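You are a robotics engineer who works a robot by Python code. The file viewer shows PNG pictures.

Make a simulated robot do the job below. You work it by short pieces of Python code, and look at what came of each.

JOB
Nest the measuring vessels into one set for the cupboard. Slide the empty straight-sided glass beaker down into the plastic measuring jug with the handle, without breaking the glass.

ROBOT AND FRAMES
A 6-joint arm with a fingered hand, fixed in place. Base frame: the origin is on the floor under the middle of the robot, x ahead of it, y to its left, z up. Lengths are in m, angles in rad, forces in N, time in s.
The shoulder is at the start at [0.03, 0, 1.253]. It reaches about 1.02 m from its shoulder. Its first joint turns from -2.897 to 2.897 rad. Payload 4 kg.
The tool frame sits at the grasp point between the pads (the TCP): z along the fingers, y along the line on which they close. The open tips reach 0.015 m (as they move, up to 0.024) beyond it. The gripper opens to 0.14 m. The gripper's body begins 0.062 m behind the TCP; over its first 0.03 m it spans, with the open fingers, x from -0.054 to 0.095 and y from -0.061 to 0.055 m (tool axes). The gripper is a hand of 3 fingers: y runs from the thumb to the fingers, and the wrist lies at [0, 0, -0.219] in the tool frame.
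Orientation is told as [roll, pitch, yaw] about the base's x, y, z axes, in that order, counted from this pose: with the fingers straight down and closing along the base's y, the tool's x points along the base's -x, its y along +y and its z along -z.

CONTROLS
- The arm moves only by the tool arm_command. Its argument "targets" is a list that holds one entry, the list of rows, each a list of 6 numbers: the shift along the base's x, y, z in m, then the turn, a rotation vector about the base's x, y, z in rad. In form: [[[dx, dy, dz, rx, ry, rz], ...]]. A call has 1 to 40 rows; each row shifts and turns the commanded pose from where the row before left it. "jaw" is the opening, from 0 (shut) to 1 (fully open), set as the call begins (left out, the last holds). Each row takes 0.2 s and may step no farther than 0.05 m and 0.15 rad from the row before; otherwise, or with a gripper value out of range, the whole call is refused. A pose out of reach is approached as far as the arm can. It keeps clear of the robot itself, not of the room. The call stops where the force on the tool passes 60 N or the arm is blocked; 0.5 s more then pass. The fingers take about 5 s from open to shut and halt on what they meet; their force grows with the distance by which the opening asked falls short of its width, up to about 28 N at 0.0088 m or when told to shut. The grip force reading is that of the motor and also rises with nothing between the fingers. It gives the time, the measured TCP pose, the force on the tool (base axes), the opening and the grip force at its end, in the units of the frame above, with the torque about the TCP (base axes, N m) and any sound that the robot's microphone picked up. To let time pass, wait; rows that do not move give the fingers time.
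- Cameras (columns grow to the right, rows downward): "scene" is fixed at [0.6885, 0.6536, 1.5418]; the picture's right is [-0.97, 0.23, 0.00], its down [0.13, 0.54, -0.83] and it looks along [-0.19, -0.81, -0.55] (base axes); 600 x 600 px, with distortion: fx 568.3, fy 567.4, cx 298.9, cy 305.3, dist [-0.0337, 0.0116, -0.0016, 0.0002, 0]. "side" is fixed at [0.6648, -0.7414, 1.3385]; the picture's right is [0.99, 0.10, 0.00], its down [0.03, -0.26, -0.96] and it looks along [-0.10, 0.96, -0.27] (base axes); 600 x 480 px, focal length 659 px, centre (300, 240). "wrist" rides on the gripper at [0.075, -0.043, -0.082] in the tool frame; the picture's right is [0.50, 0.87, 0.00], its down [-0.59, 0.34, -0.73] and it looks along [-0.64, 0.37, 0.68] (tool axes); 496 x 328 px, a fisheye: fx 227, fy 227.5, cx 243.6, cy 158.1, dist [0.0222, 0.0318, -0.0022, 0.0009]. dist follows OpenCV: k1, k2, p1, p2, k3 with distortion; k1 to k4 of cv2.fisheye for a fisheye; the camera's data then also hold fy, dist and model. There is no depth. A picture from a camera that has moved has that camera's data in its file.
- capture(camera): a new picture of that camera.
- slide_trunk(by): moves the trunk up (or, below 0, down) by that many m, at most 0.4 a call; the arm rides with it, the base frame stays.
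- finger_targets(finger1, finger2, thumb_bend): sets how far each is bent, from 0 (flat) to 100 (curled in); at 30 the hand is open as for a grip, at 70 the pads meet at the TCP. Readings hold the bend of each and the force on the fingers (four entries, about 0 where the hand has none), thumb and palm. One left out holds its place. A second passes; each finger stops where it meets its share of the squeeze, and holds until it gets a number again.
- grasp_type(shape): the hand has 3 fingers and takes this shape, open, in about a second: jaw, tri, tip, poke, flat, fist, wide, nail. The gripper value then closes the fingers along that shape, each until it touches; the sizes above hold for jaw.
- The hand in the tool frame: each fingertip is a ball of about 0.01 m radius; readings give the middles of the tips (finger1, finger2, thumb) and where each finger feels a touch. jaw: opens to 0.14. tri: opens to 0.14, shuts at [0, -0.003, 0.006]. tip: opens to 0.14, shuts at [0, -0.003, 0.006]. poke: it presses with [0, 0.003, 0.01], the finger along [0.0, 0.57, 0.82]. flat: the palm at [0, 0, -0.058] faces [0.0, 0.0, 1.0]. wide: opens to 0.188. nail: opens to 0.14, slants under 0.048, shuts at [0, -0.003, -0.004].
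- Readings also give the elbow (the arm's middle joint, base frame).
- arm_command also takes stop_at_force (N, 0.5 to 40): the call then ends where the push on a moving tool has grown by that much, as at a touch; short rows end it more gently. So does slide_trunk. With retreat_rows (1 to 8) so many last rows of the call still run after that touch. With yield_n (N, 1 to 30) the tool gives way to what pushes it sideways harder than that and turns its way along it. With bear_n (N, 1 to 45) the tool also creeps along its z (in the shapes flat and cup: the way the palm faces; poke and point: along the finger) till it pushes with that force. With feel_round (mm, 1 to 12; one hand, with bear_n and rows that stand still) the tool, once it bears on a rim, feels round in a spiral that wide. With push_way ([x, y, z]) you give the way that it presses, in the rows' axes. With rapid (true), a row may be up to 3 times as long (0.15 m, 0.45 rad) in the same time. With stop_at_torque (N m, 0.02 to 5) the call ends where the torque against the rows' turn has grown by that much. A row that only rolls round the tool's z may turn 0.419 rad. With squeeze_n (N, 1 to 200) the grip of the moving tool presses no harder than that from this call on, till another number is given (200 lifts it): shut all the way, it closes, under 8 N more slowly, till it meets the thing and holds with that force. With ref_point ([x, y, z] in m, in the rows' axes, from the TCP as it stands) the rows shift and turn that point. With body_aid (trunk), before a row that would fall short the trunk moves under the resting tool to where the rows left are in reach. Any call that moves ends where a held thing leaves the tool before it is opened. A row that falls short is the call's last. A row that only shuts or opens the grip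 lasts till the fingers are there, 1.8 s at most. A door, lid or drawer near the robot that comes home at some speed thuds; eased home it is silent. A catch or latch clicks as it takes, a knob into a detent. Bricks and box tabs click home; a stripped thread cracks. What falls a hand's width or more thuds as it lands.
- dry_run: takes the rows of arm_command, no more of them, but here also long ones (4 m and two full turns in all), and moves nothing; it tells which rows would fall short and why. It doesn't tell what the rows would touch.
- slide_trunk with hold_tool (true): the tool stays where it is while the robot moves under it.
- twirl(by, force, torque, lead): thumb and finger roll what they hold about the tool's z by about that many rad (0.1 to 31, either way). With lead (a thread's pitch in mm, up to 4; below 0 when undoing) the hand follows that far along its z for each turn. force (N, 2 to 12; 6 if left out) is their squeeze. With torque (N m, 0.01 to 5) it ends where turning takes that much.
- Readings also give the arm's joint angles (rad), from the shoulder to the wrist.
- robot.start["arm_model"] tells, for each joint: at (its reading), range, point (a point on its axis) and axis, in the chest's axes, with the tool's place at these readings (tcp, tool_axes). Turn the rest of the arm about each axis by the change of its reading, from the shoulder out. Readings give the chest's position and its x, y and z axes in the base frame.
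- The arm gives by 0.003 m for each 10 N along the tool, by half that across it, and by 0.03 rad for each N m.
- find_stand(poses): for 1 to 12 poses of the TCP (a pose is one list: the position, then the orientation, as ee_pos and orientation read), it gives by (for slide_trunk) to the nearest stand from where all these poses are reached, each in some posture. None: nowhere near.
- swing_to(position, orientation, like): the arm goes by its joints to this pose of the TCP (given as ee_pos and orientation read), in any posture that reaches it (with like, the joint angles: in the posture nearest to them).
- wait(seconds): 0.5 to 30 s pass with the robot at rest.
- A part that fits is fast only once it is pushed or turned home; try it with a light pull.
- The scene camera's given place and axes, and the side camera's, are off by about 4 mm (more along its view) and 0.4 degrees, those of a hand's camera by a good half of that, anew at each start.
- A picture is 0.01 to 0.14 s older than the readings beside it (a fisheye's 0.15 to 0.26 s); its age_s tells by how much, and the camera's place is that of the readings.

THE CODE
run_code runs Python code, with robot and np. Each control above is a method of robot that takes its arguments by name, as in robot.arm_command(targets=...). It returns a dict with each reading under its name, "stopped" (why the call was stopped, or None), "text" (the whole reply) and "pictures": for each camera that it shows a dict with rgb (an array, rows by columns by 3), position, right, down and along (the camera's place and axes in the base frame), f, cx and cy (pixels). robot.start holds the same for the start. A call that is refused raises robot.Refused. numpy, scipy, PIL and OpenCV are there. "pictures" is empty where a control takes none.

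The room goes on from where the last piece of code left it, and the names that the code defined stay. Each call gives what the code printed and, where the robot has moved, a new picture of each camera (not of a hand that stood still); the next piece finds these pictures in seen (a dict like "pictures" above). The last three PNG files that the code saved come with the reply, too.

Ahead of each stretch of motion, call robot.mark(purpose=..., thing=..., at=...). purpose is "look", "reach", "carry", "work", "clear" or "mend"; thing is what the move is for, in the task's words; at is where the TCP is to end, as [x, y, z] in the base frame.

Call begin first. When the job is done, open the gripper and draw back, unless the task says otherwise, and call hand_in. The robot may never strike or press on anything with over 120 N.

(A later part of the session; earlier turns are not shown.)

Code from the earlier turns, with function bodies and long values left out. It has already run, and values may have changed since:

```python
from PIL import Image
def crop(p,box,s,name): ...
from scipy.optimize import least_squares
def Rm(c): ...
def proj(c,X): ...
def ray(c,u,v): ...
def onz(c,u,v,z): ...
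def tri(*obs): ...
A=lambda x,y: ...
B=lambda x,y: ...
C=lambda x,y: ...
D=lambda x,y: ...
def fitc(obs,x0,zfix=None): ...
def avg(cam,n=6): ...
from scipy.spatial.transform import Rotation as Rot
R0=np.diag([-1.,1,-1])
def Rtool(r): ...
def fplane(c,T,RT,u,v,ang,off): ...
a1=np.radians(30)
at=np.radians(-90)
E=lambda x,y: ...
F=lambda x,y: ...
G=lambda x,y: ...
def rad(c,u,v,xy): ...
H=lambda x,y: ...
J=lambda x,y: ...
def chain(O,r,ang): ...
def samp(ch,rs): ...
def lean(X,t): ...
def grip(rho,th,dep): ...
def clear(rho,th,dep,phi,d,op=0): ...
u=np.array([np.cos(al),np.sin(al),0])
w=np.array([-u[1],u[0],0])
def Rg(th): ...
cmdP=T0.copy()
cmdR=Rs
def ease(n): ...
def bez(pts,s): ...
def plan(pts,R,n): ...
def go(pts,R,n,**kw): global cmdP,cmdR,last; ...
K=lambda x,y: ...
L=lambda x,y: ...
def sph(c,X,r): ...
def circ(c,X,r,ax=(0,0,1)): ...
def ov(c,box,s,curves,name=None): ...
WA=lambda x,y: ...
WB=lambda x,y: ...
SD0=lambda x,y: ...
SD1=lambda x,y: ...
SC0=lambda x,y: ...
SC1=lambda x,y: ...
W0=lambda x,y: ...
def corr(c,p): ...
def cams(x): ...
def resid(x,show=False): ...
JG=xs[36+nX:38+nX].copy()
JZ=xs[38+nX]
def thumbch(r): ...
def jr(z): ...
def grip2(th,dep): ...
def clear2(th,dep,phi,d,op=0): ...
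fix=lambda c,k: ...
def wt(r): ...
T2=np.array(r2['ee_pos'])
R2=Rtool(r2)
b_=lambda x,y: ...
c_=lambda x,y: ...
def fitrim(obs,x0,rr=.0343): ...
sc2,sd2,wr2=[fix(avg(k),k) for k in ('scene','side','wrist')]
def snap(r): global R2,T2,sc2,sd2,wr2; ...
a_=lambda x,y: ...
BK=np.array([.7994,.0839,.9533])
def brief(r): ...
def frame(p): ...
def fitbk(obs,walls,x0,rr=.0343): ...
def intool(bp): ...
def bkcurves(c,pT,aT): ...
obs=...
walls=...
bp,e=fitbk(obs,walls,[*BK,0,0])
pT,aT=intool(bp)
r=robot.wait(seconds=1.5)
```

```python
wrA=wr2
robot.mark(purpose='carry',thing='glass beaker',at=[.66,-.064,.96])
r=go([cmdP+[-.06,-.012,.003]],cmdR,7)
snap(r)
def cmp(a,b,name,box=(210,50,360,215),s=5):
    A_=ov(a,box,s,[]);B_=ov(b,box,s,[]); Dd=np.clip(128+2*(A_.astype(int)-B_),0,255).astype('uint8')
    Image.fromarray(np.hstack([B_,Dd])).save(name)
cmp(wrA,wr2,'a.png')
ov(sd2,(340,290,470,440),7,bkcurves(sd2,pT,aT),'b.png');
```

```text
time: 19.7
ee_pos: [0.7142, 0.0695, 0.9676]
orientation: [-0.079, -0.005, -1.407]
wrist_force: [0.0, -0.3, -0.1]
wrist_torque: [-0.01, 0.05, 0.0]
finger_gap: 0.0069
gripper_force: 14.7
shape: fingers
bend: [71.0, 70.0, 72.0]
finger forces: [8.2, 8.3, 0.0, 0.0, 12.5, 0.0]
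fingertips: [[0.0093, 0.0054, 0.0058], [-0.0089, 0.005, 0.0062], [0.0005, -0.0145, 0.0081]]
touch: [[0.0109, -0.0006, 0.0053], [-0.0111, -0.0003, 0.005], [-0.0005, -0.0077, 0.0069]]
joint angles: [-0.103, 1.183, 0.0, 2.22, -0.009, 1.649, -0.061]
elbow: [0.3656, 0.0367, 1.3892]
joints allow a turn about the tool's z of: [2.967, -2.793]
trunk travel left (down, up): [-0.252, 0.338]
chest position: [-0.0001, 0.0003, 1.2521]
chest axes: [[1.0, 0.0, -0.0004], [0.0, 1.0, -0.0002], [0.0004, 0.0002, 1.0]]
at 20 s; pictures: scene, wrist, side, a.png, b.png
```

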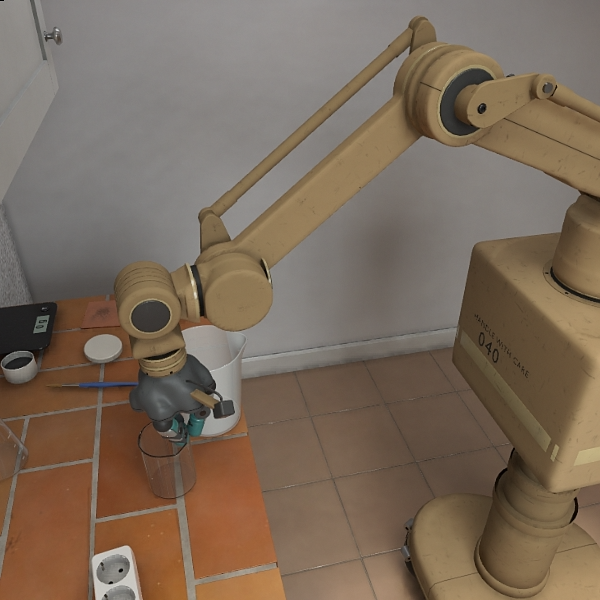

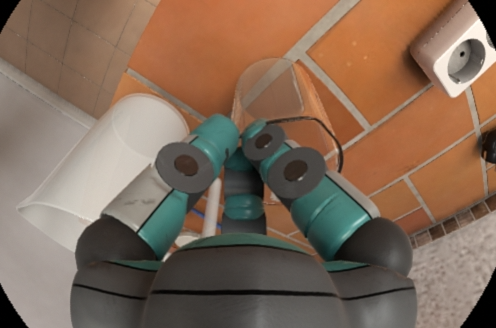

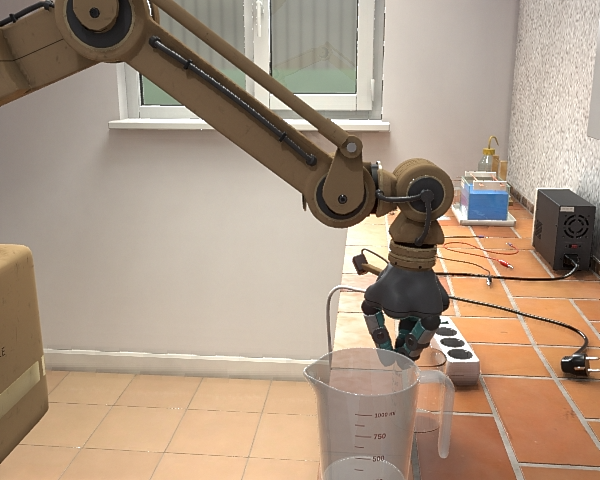

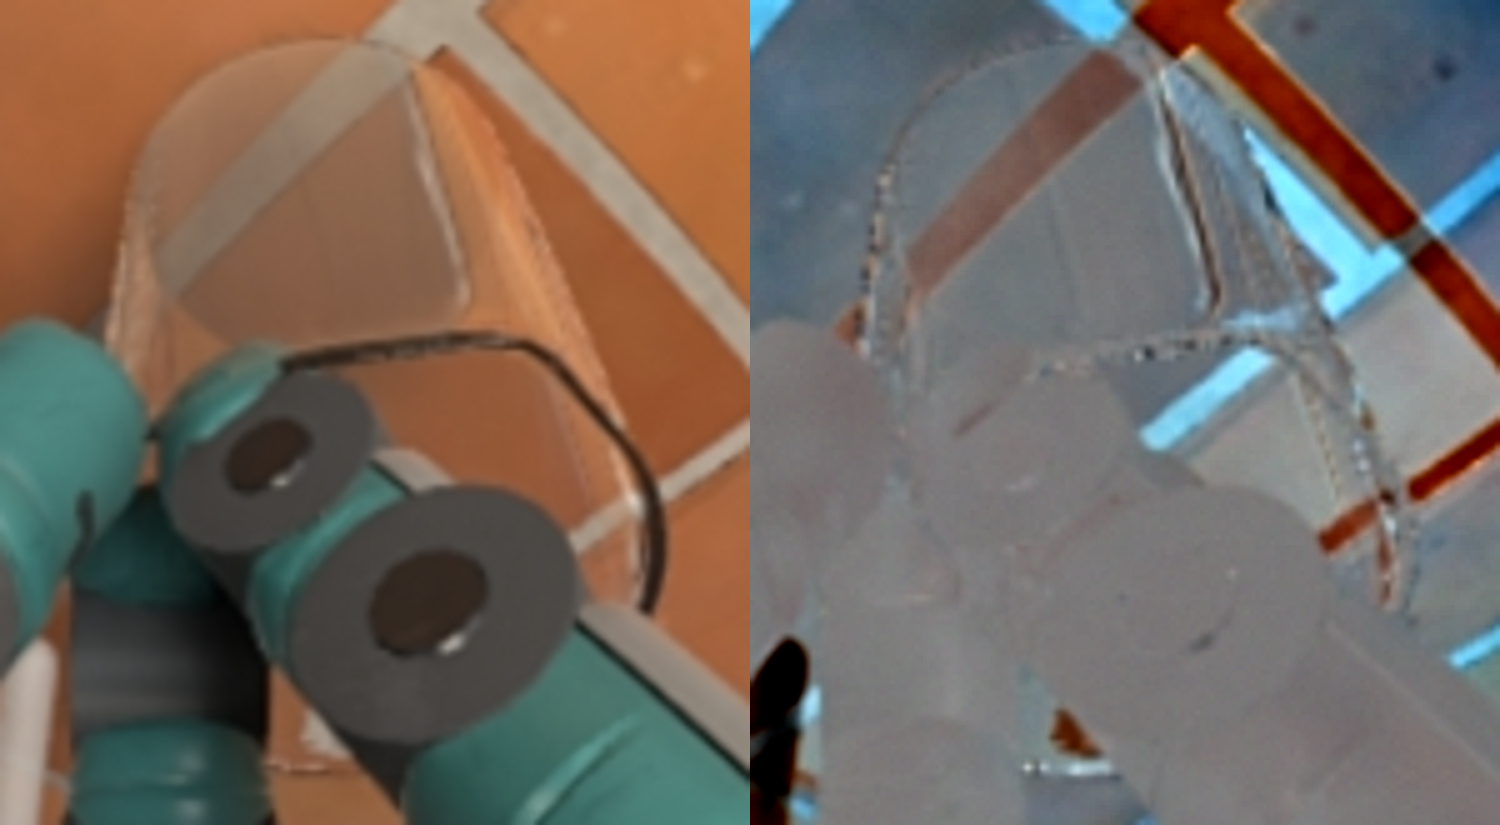

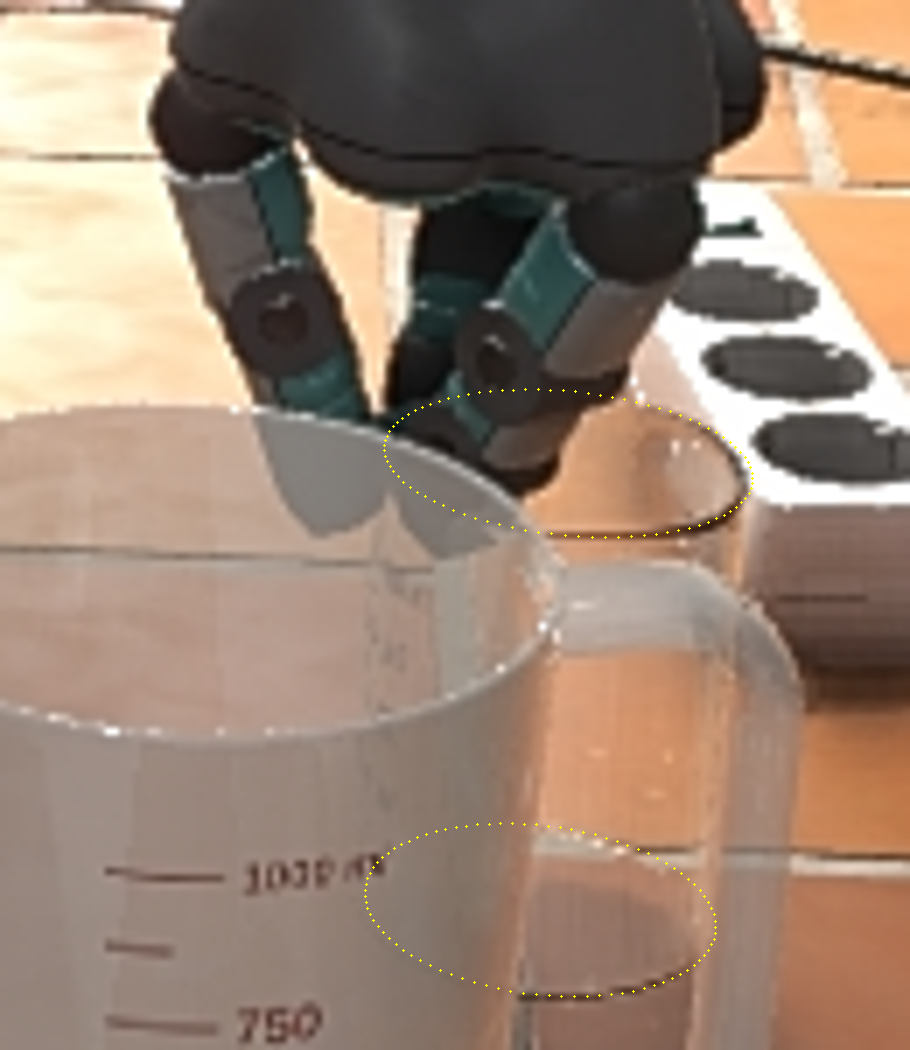

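```python
def seat(phi,d,zb,side=-.001):
    Rb=Rg(0); a=Rb.as_matrix()@R0@aT; tgt=np.array([0,0,1.])*np.cos(phi)+u*np.sin(phi)
    v=np.cross(a,tgt); Rn=Rot.from_rotvec(v/np.linalg.norm(v)*np.arcsin(np.linalg.norm(v)))*Rb
    bot=np.r_[JG,zb]+u*d+w*side
    return bot+tgt*.0953-Rn.as_matrix()@R0@pT,Rn
phi=np.radians(2.5)
Ps,Rn=seat(phi,.0108,.8625); print(Ps,Rn.as_euler('xyz'))
Pa,_=seat(phi,.009,JZ+.012)
ctrl=[cmdP+[0,0,.15],cmdP+[0,0,.21],Pa+[0,0,.05],Pa]
X=bez([cmdP]+ctrl,np.linspace(0,1,60)); bots=X+(np.r_[JG,JZ+.012]+u*.009-Pa)
rr=np.hypot(*(bots[:,:2]-JG).T)
print(np.c_[rr,bots[:,2]-JZ][::3].round(3))
```

```text
[ 0.6577 -0.0633  0.9646] [-0.1011  0.0243 -1.4038]
[[ 0.15  -0.138]
 [ 0.15  -0.122]
 [ 0.15  -0.107]
 [ 0.15  -0.091]
 [ 0.15  -0.076]
 [ 0.149 -0.06 ]
 [ 0.147 -0.044]
 [ 0.145 -0.029]
 [ 0.141 -0.014]
 [ 0.136  0.001]
 [ 0.129  0.015]
 [ 0.119  0.027]
 [ 0.107  0.037]
 [ 0.093  0.043]
 [ 0.077  0.047]
 [ 0.062  0.048]
 [ 0.047  0.046]
 [ 0.032  0.041]
 [ 0.019  0.034]
 [ 0.01   0.022]]
at 20 s; pictures: none, as the robot has not moved
```

```python
robot.mark(purpose='carry',thing='glass beaker',at=Ps.tolist())
r=go(ctrl,Rn,18)
snap(r)
cmp(wrA,wr2,'a.png')
jc=lambda c:[circ(c,[*JG,JZ],.0584),circ(c,[*JG,.862],.0475)]
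ov(sd2,(290,190,470,480),4.5,bkcurves(sd2,pT,aT)+jc(sd2),'b.png')
ov(sc2,(120,230,280,450),6,bkcurves(sc2,pT,aT)+jc(sc2),'c.png');
```

```text
time: 23.6
ee_pos: [0.6555, -0.0641, 1.1177]
orientation: [-0.103, 0.016, -1.408]
wrist_force: [0.2, -0.2, -1.0]
wrist_torque: [0.0, 0.02, -0.05]
finger_gap: 0.0069
gripper_force: 14.4
shape: fingers
bend: [71.0, 70.0, 72.0]
finger forces: [8.3, 8.2, 0.1, 0.0, 12.5, 0.1]
fingertips: [[0.0093, 0.0054, 0.0058], [-0.0089, 0.005, 0.0062], [0.0005, -0.0145, 0.0081]]
touch: [[0.0107, 0.0008, 0.005], [-0.0105, -0.0001, 0.0053], [-0.0001, -0.0071, 0.0066]]
joint angles: [0.098, 0.801, 0.0, 2.1, -0.012, 1.674, -0.264]
elbow: [0.2885, -0.0257, 1.5055]
joints allow a turn about the tool's z of: [3.142, -2.618]
trunk travel left (down, up): [-0.252, 0.338]
chest position: [-0.0001, 0.0002, 1.2521]
chest axes: [[1.0, 0.0, -0.0004], [0.0, 1.0, -0.0001], [0.0004, 0.0001, 1.0]]
at 24 s; pictures: scene, wrist, side, a.png, b.png, c.png
```

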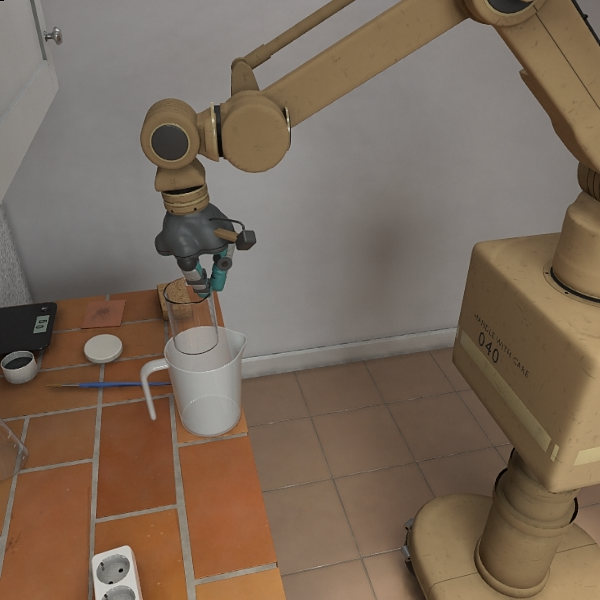

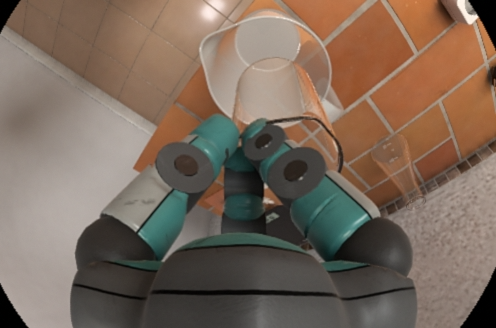

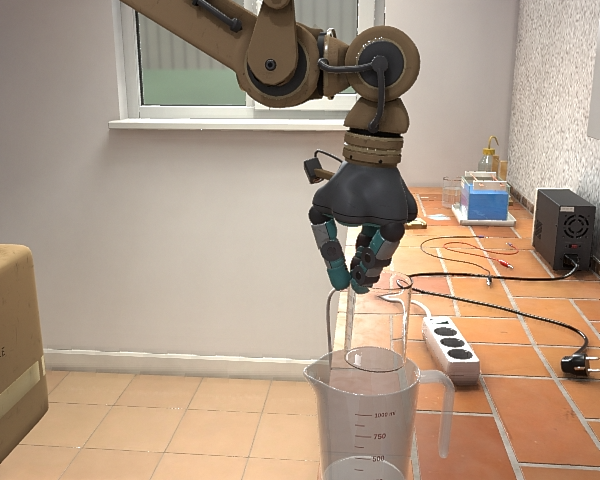

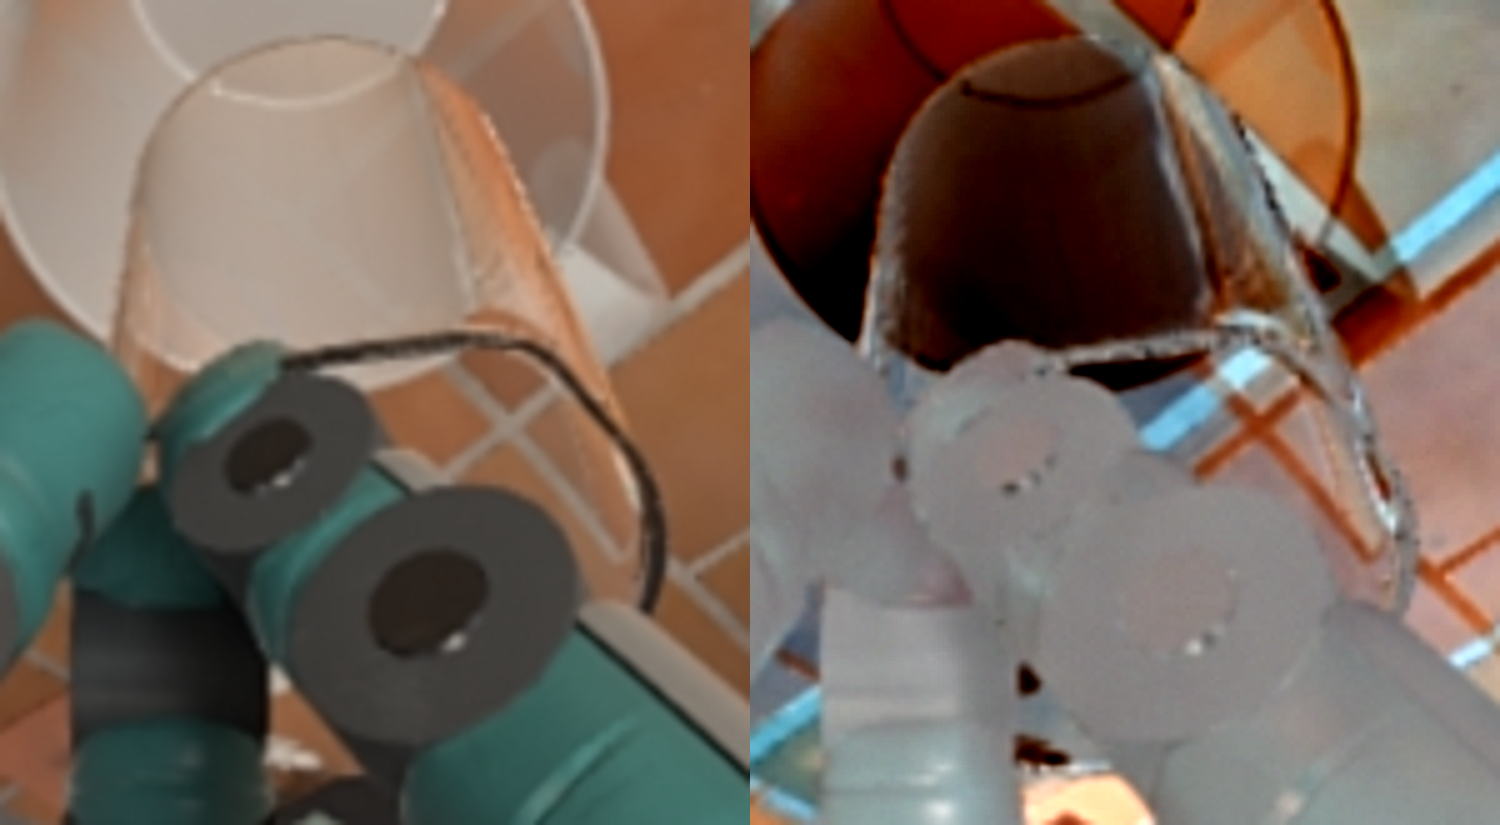

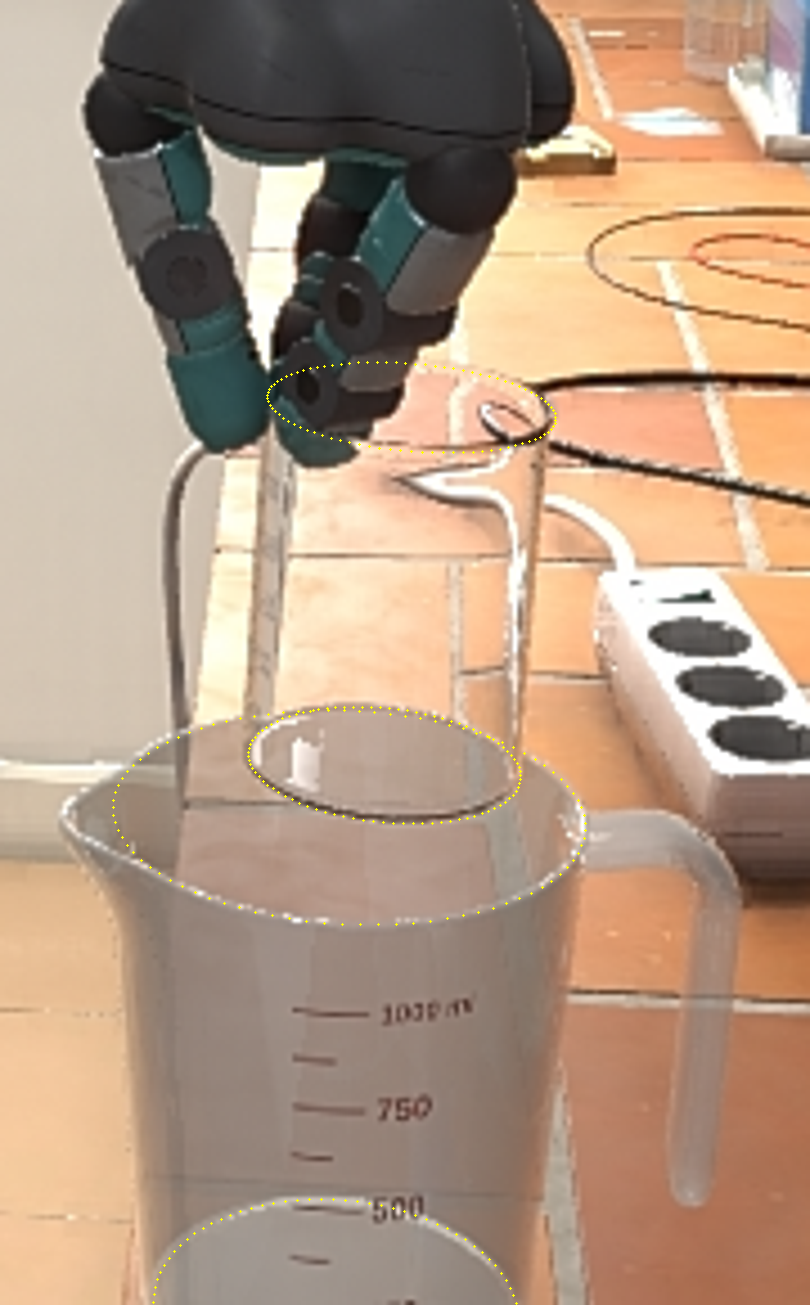

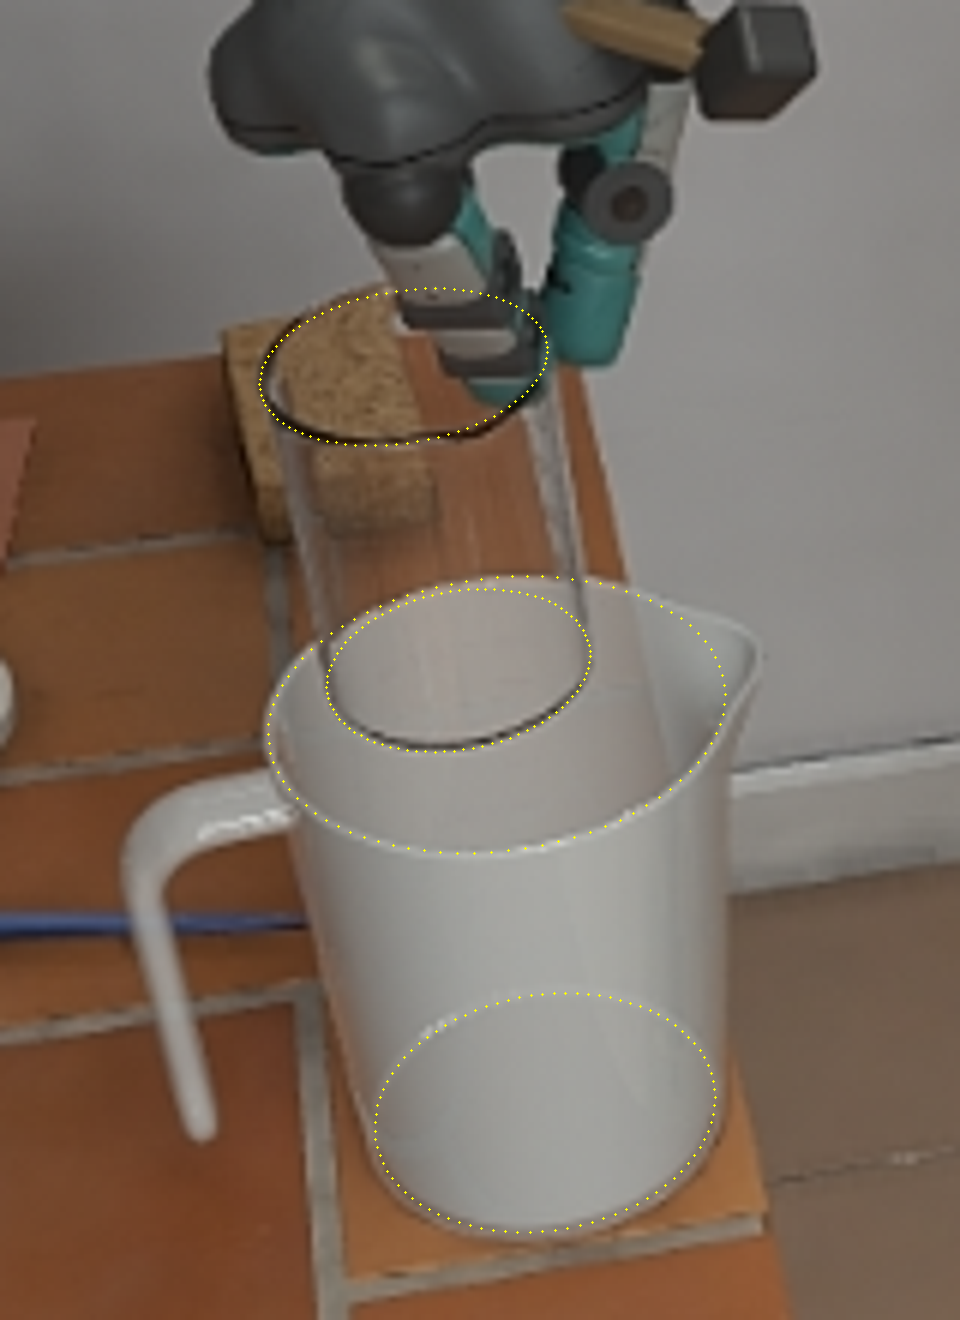

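```python
ov(wr2,(180,0,360,150),6,bkcurves(wr2,pT,aT)+jc(wr2),'a.png')
Pn=Ps+[0,0,.008]
r=go([Pn+[0,0,.08],Pn],Rn,16)
snap(r)
ov(sd2,(290,300,470,480),6,bkcurves(sd2,pT,aT)+jc(sd2),'b.png')
ov(sc2,(130,300,280,450),7,bkcurves(sc2,pT,aT)+jc(sc2),'c.png');
b=T2+R2@(pT-aT*.0953); print('bottom',b,(b[:2]-JG)@u[:2],(b[:2]-JG)@w[:2],R2@aT)
```

```text
time: 27.1
ee_pos: [0.6569, -0.064, 0.9739]
orientation: [-0.103, 0.016, -1.408]
wrist_force: [0.1, 0.0, -1.2]
wrist_torque: [-0.01, 0.01, -0.01]
finger_gap: 0.0069
gripper_force: 14.7
shape: fingers
bend: [71.0, 70.0, 72.0]
finger forces: [8.3, 8.3, 0.0, 0.0, 12.4, 0.0]
fingertips: [[0.0093, 0.0054, 0.0058], [-0.0089, 0.005, 0.0062], [0.0005, -0.0145, 0.0081]]
touch: [[0.0115, 0.0005, 0.0051], [-0.011, 0.0002, 0.0053], [-0.0001, -0.0074, 0.0068]]
joint angles: [0.098, 1.059, 0.0, 2.365, -0.012, 1.674, -0.264]
elbow: [0.3457, -0.0288, 1.4322]
joints allow a turn about the tool's z of: [3.142, -2.618]
trunk travel left (down, up): [-0.252, 0.338]
chest position: [-0.0001, 0.0001, 1.2521]
chest axes: [[1.0, 0.0, -0.0004], [0.0, 1.0, 0.0], [0.0004, 0.0, 1.0]]
bottom [ 0.6806 -0.0632  0.8718] 0.009729454525703743 -0.0024956729073235713 [0.0436 0.0156 0.9989]
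at 27 s; pictures: scene, wrist, side, a.png, b.png, c.png
```

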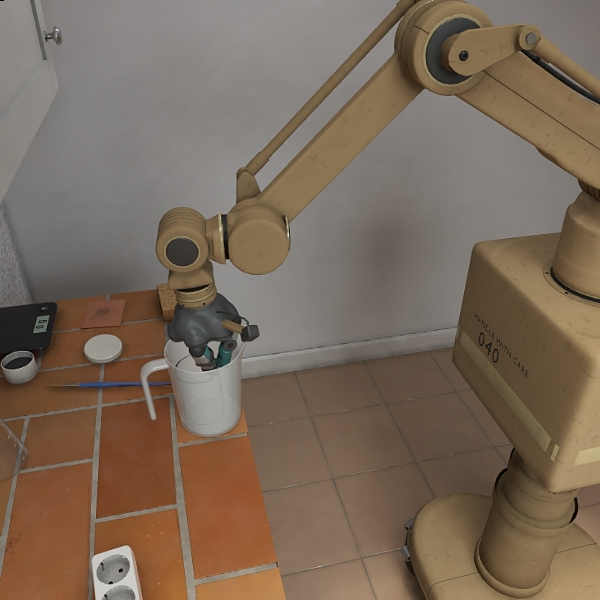

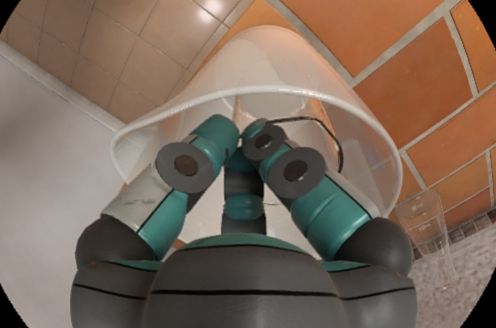

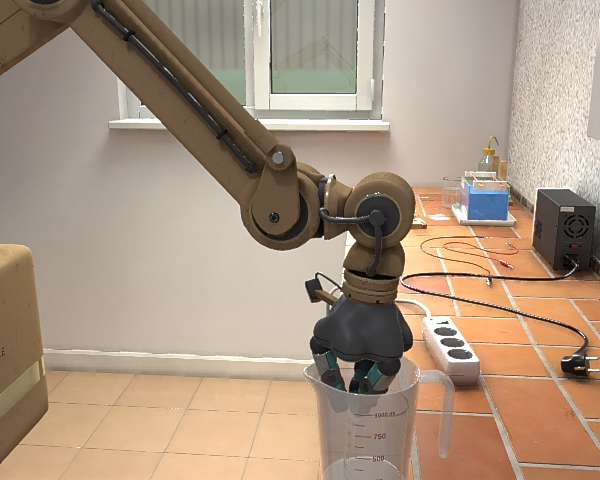

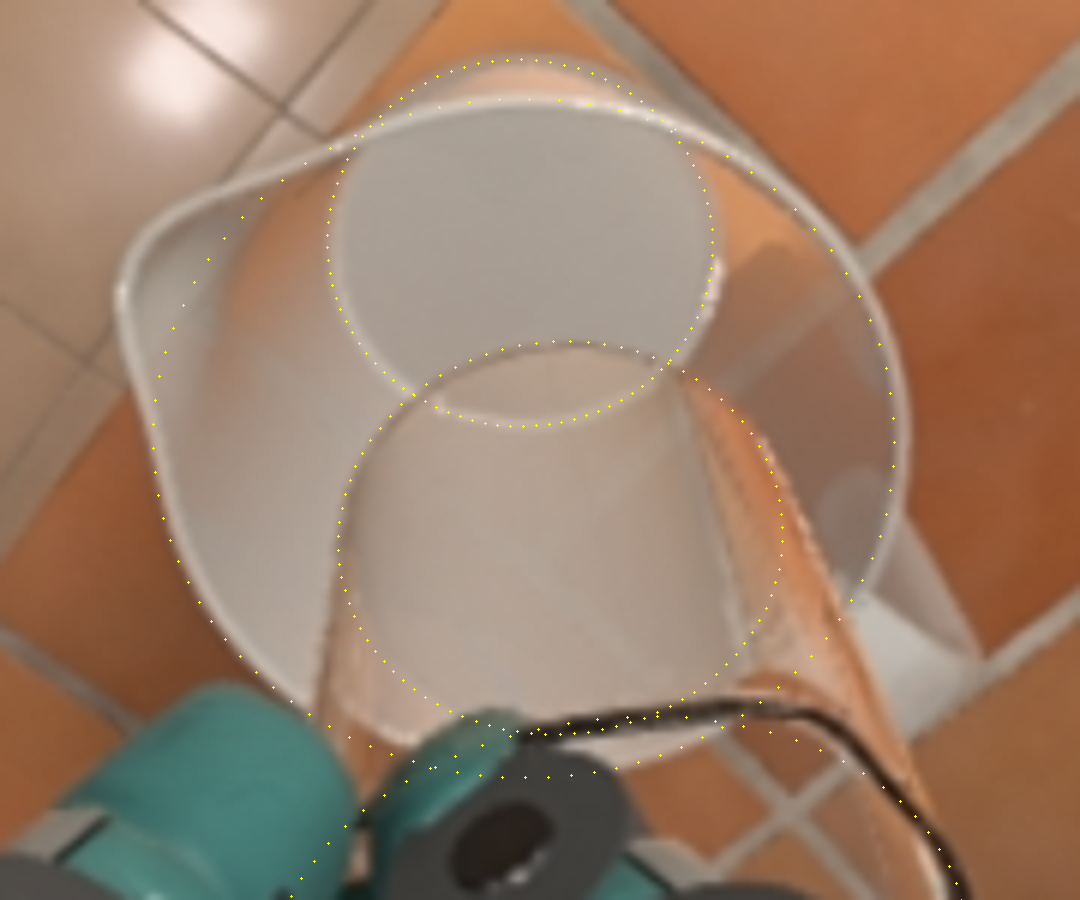

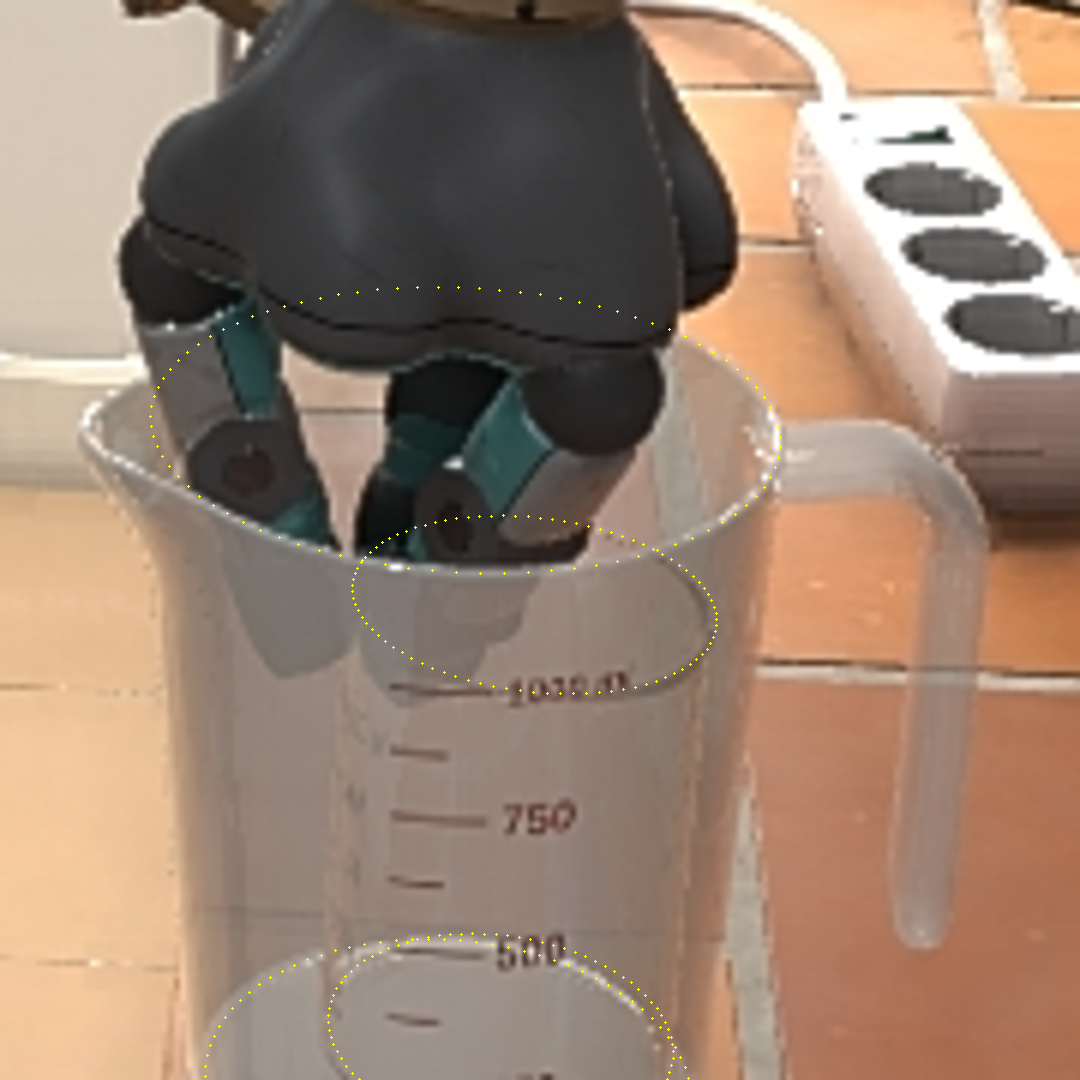

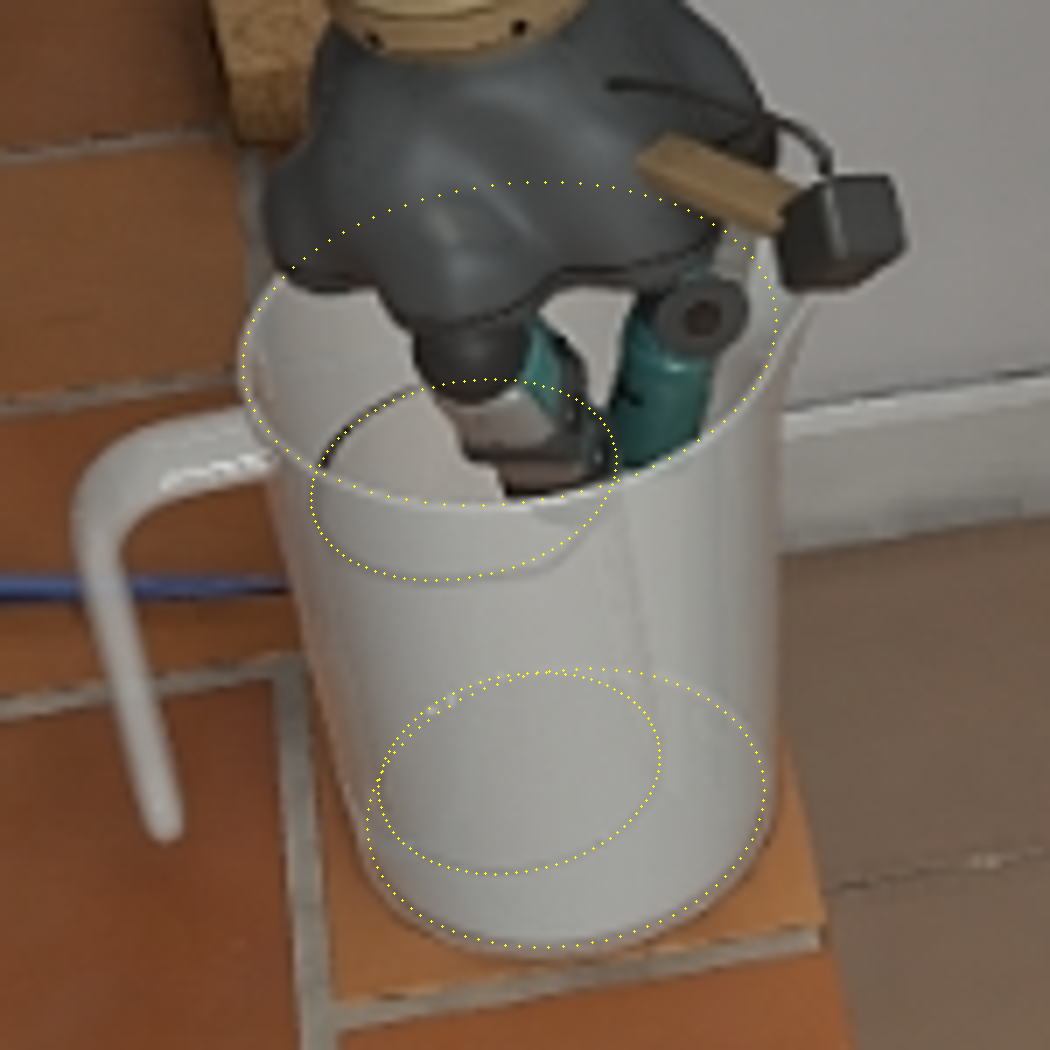

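```python
rows=[[*((u+w)[:2]*.00033 if i<3 else (0,0)),-.0012,0,0,0] for i in range(11)]
r=robot.arm_command(targets=[np.array(rows,float).tolist()],stop_at_force=2); print(r['text'])
cmdP=np.array(r['ee_pos']) if r['stopped'] else cmdP+np.array(rows)[:,:3].sum(0)
snap(r)
cmp(wrA,wr2,'a.png')
ov(sd2,(290,300,470,480),6,bkcurves(sd2,pT,aT)+jc(sd2),'b.png')
ov(sc2,(130,300,280,450),7,bkcurves(sc2,pT,aT)+jc(sc2),'c.png');
b=T2+R2@(pT-aT*.0953); print('bottom',b,(b[:2]-JG)@u[:2],(b[:2]-JG)@w[:2],R2@aT)
```

```text
time: 29.6
ee_pos: [0.6589, -0.0626, 0.9638]
orientation: [-0.103, 0.016, -1.408]
wrist_force: [-0.3, 1.0, -0.4]
wrist_torque: [0.01, 0.04, -0.01]
finger_gap: 0.0069
gripper_force: 14.5
shape: fingers
bend: [71.0, 70.0, 72.0]
finger forces: [8.2, 8.3, 0.1, 0.1, 12.5, 0.0]
fingertips: [[0.0089, 0.0054, 0.0051], [-0.0089, 0.005, 0.0062], [0.0005, -0.0145, 0.0081]]
touch: [[0.0108, 0.0002, 0.0047], [-0.011, 0.0, 0.0049], [0.0, -0.0072, 0.0069]]
joint angles: [0.096, 1.079, 0.0, 2.374, -0.012, 1.674, -0.262]
elbow: [0.3475, -0.0305, 1.4248]
joints allow a turn about the tool's z of: [3.142, -2.618]
trunk travel left (down, up): [-0.252, 0.338]
chest position: [-0.0002, 0.0001, 1.2521]
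chest axes: [[1.0, 0.0, -0.0003], [0.0, 1.0, 0.0], [0.0003, 0.0, 1.0]]
stopped in row 10: the force on the tool changed by as much as was asked; the commanded pose now lies on the row's line, as far along as the tool got
bottom [ 0.6826 -0.0618  0.8617] 0.011936746595272456 -0.0014526668097291833 [0.0436 0.0156 0.9989]
at 30 s; pictures: scene, wrist, side, a.png, b.png, c.png
```

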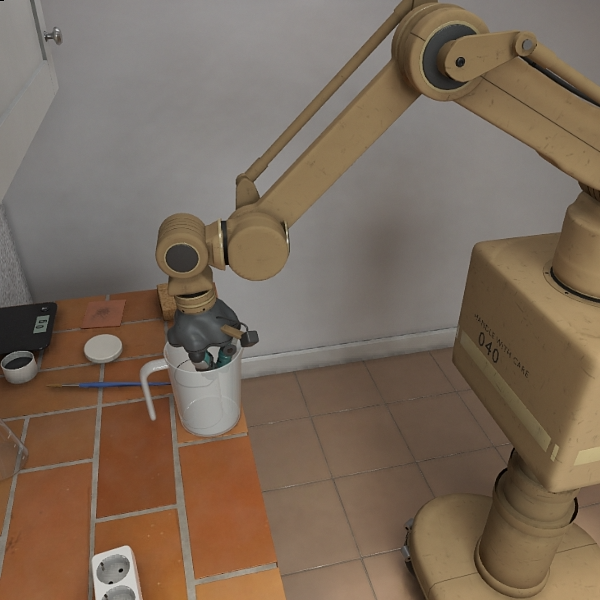

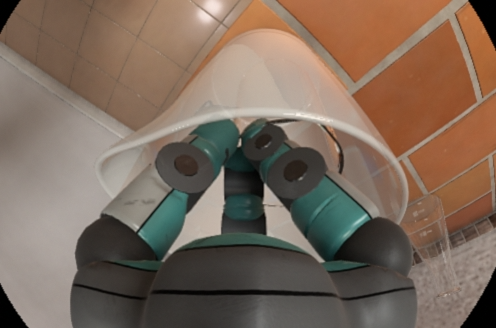

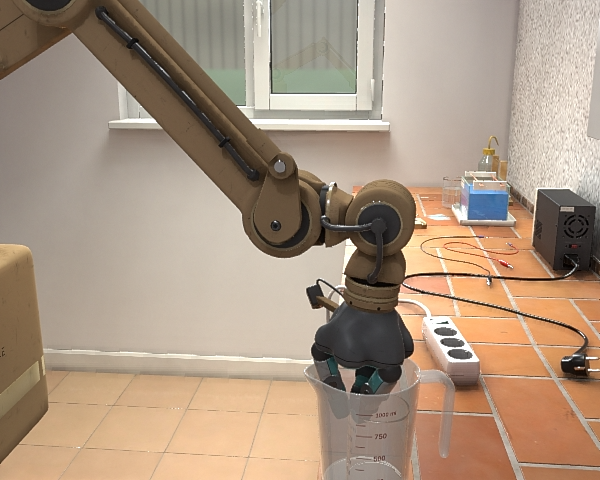

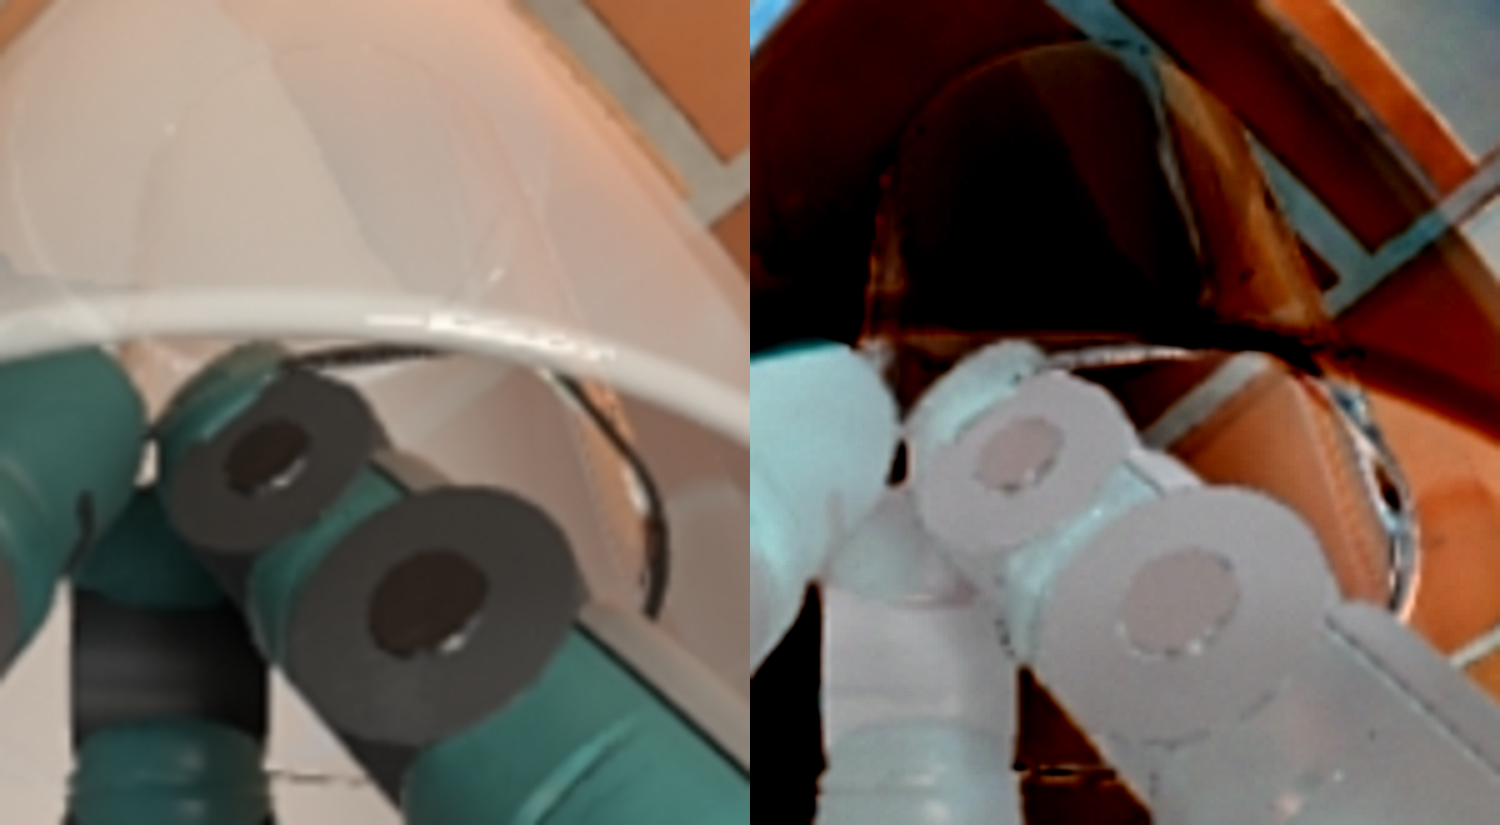

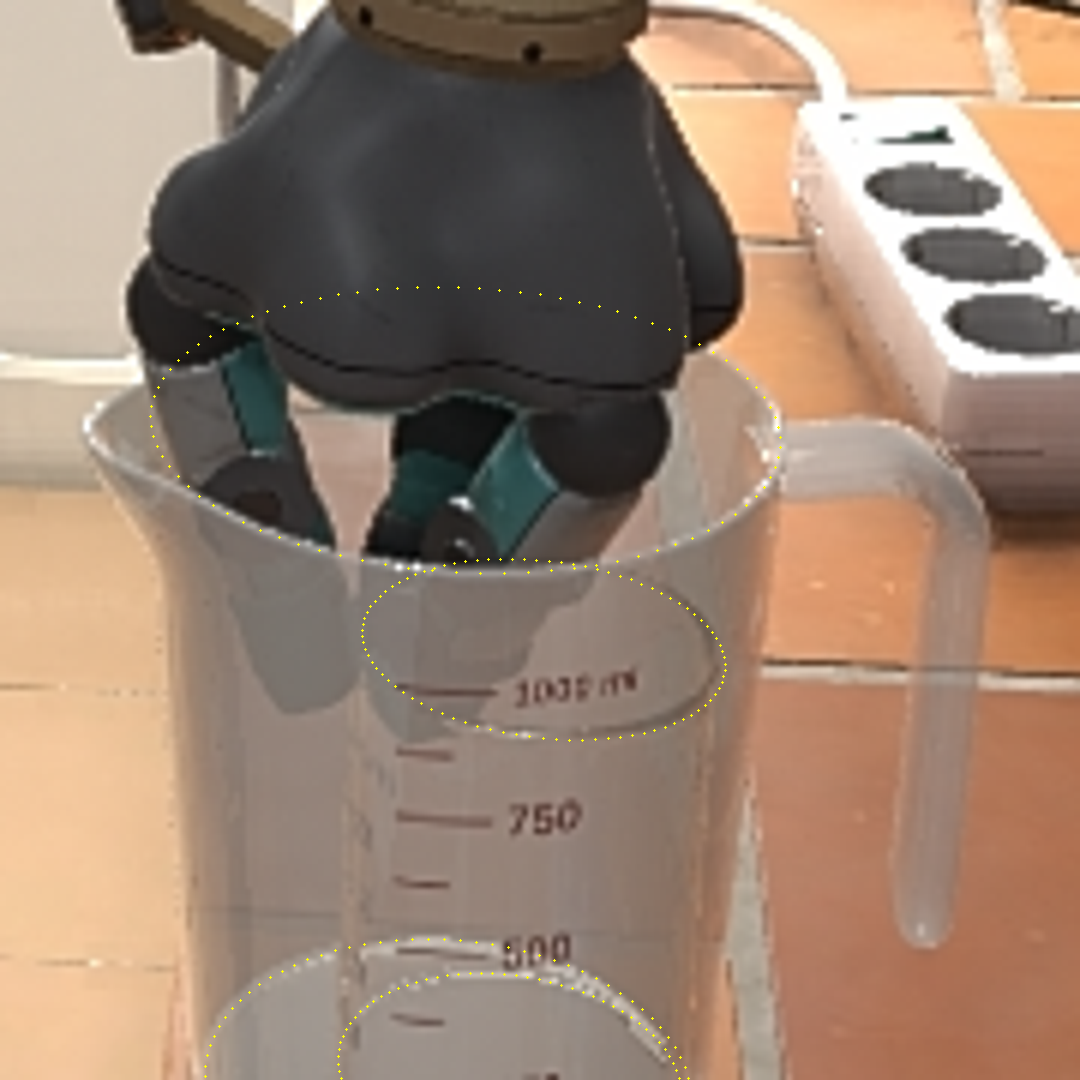

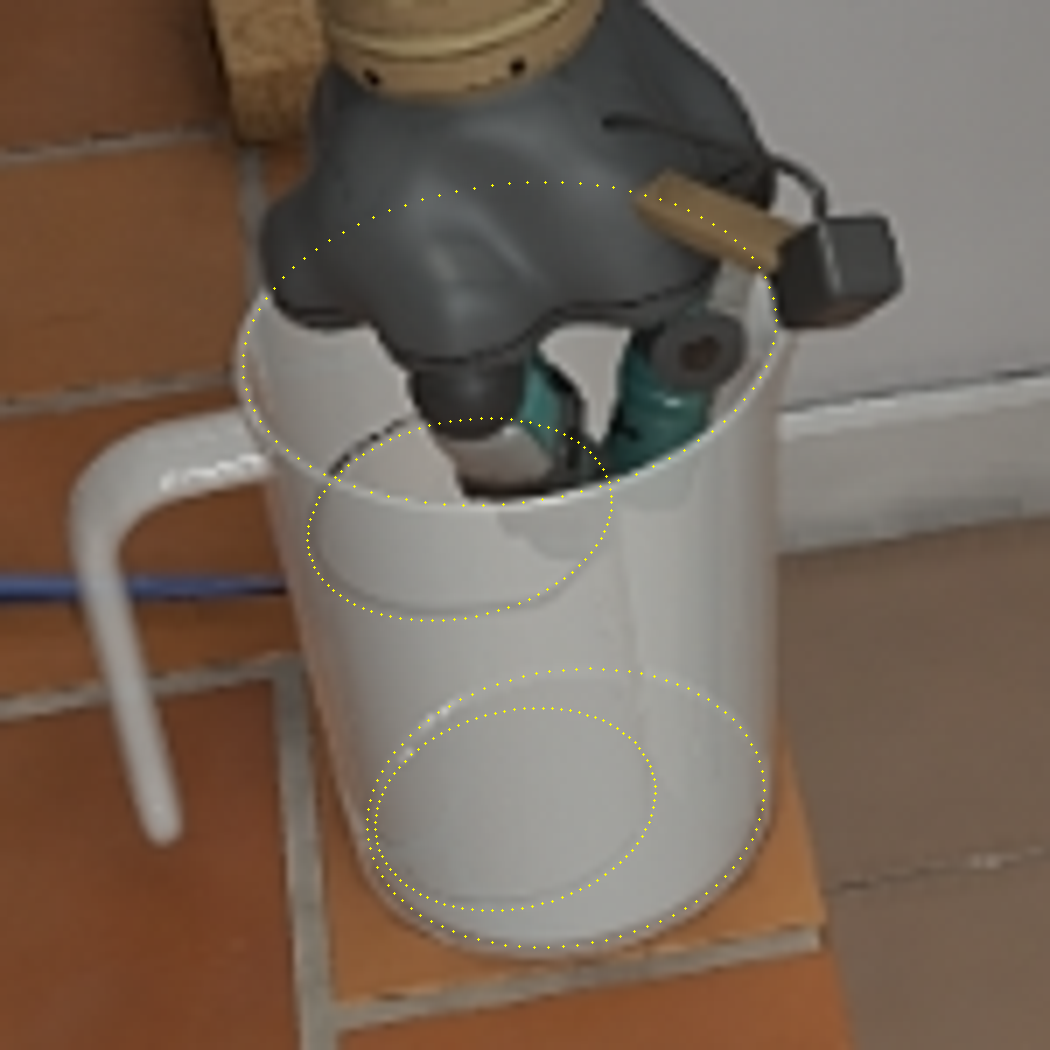

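```python
robot.mark(purpose='clear',thing='glass beaker',at=[.58,-.04,1.16])
r=robot.finger_targets(thumb_bend=65); print(r['text'])
snap(r)
ov(wr2,(70,20,430,260),3.5,bkcurves(wr2,pT,aT)+jc(wr2),'a.png')
ov(sd2,(290,300,470,480),6,bkcurves(sd2,pT,aT)+jc(sd2),'b.png')
ov(sc2,(130,300,280,450),7,bkcurves(sc2,pT,aT)+jc(sc2),'c.png');
```

```text
time: 30.8
ee_pos: [0.6591, -0.0625, 0.9639]
orientation: [-0.103, 0.016, -1.408]
wrist_force: [0.1, 0.8, 0.4]
mean force: [0.3, 0.13, -0.33]
wrist_torque: [0.0, 0.02, 0.02]
finger_gap: 0.0168
gripper_force: 0.1
shape: fingers
bend: [70.0, 70.0, 67.0]
finger forces: [0.0, 0.1, 0.1, 0.0, 0.1, 0.1]
fingertips: [[0.0081, 0.0054, 0.0053], [-0.0081, 0.0061, 0.0046], [0.0002, -0.0248, 0.0105]]
joint angles: [0.096, 1.079, 0.0, 2.374, -0.012, 1.674, -0.262]
elbow: [0.3488, -0.0305, 1.4234]
trunk travel left (down, up): [-0.252, 0.338]
chest position: [-0.0001, 0.0002, 1.2521]
chest axes: [[1.0, 0.0, -0.0004], [0.0, 1.0, 0.0], [0.0004, 0.0, 1.0]]
at 31 s; pictures: scene, wrist, side, a.png, b.png, c.png
```

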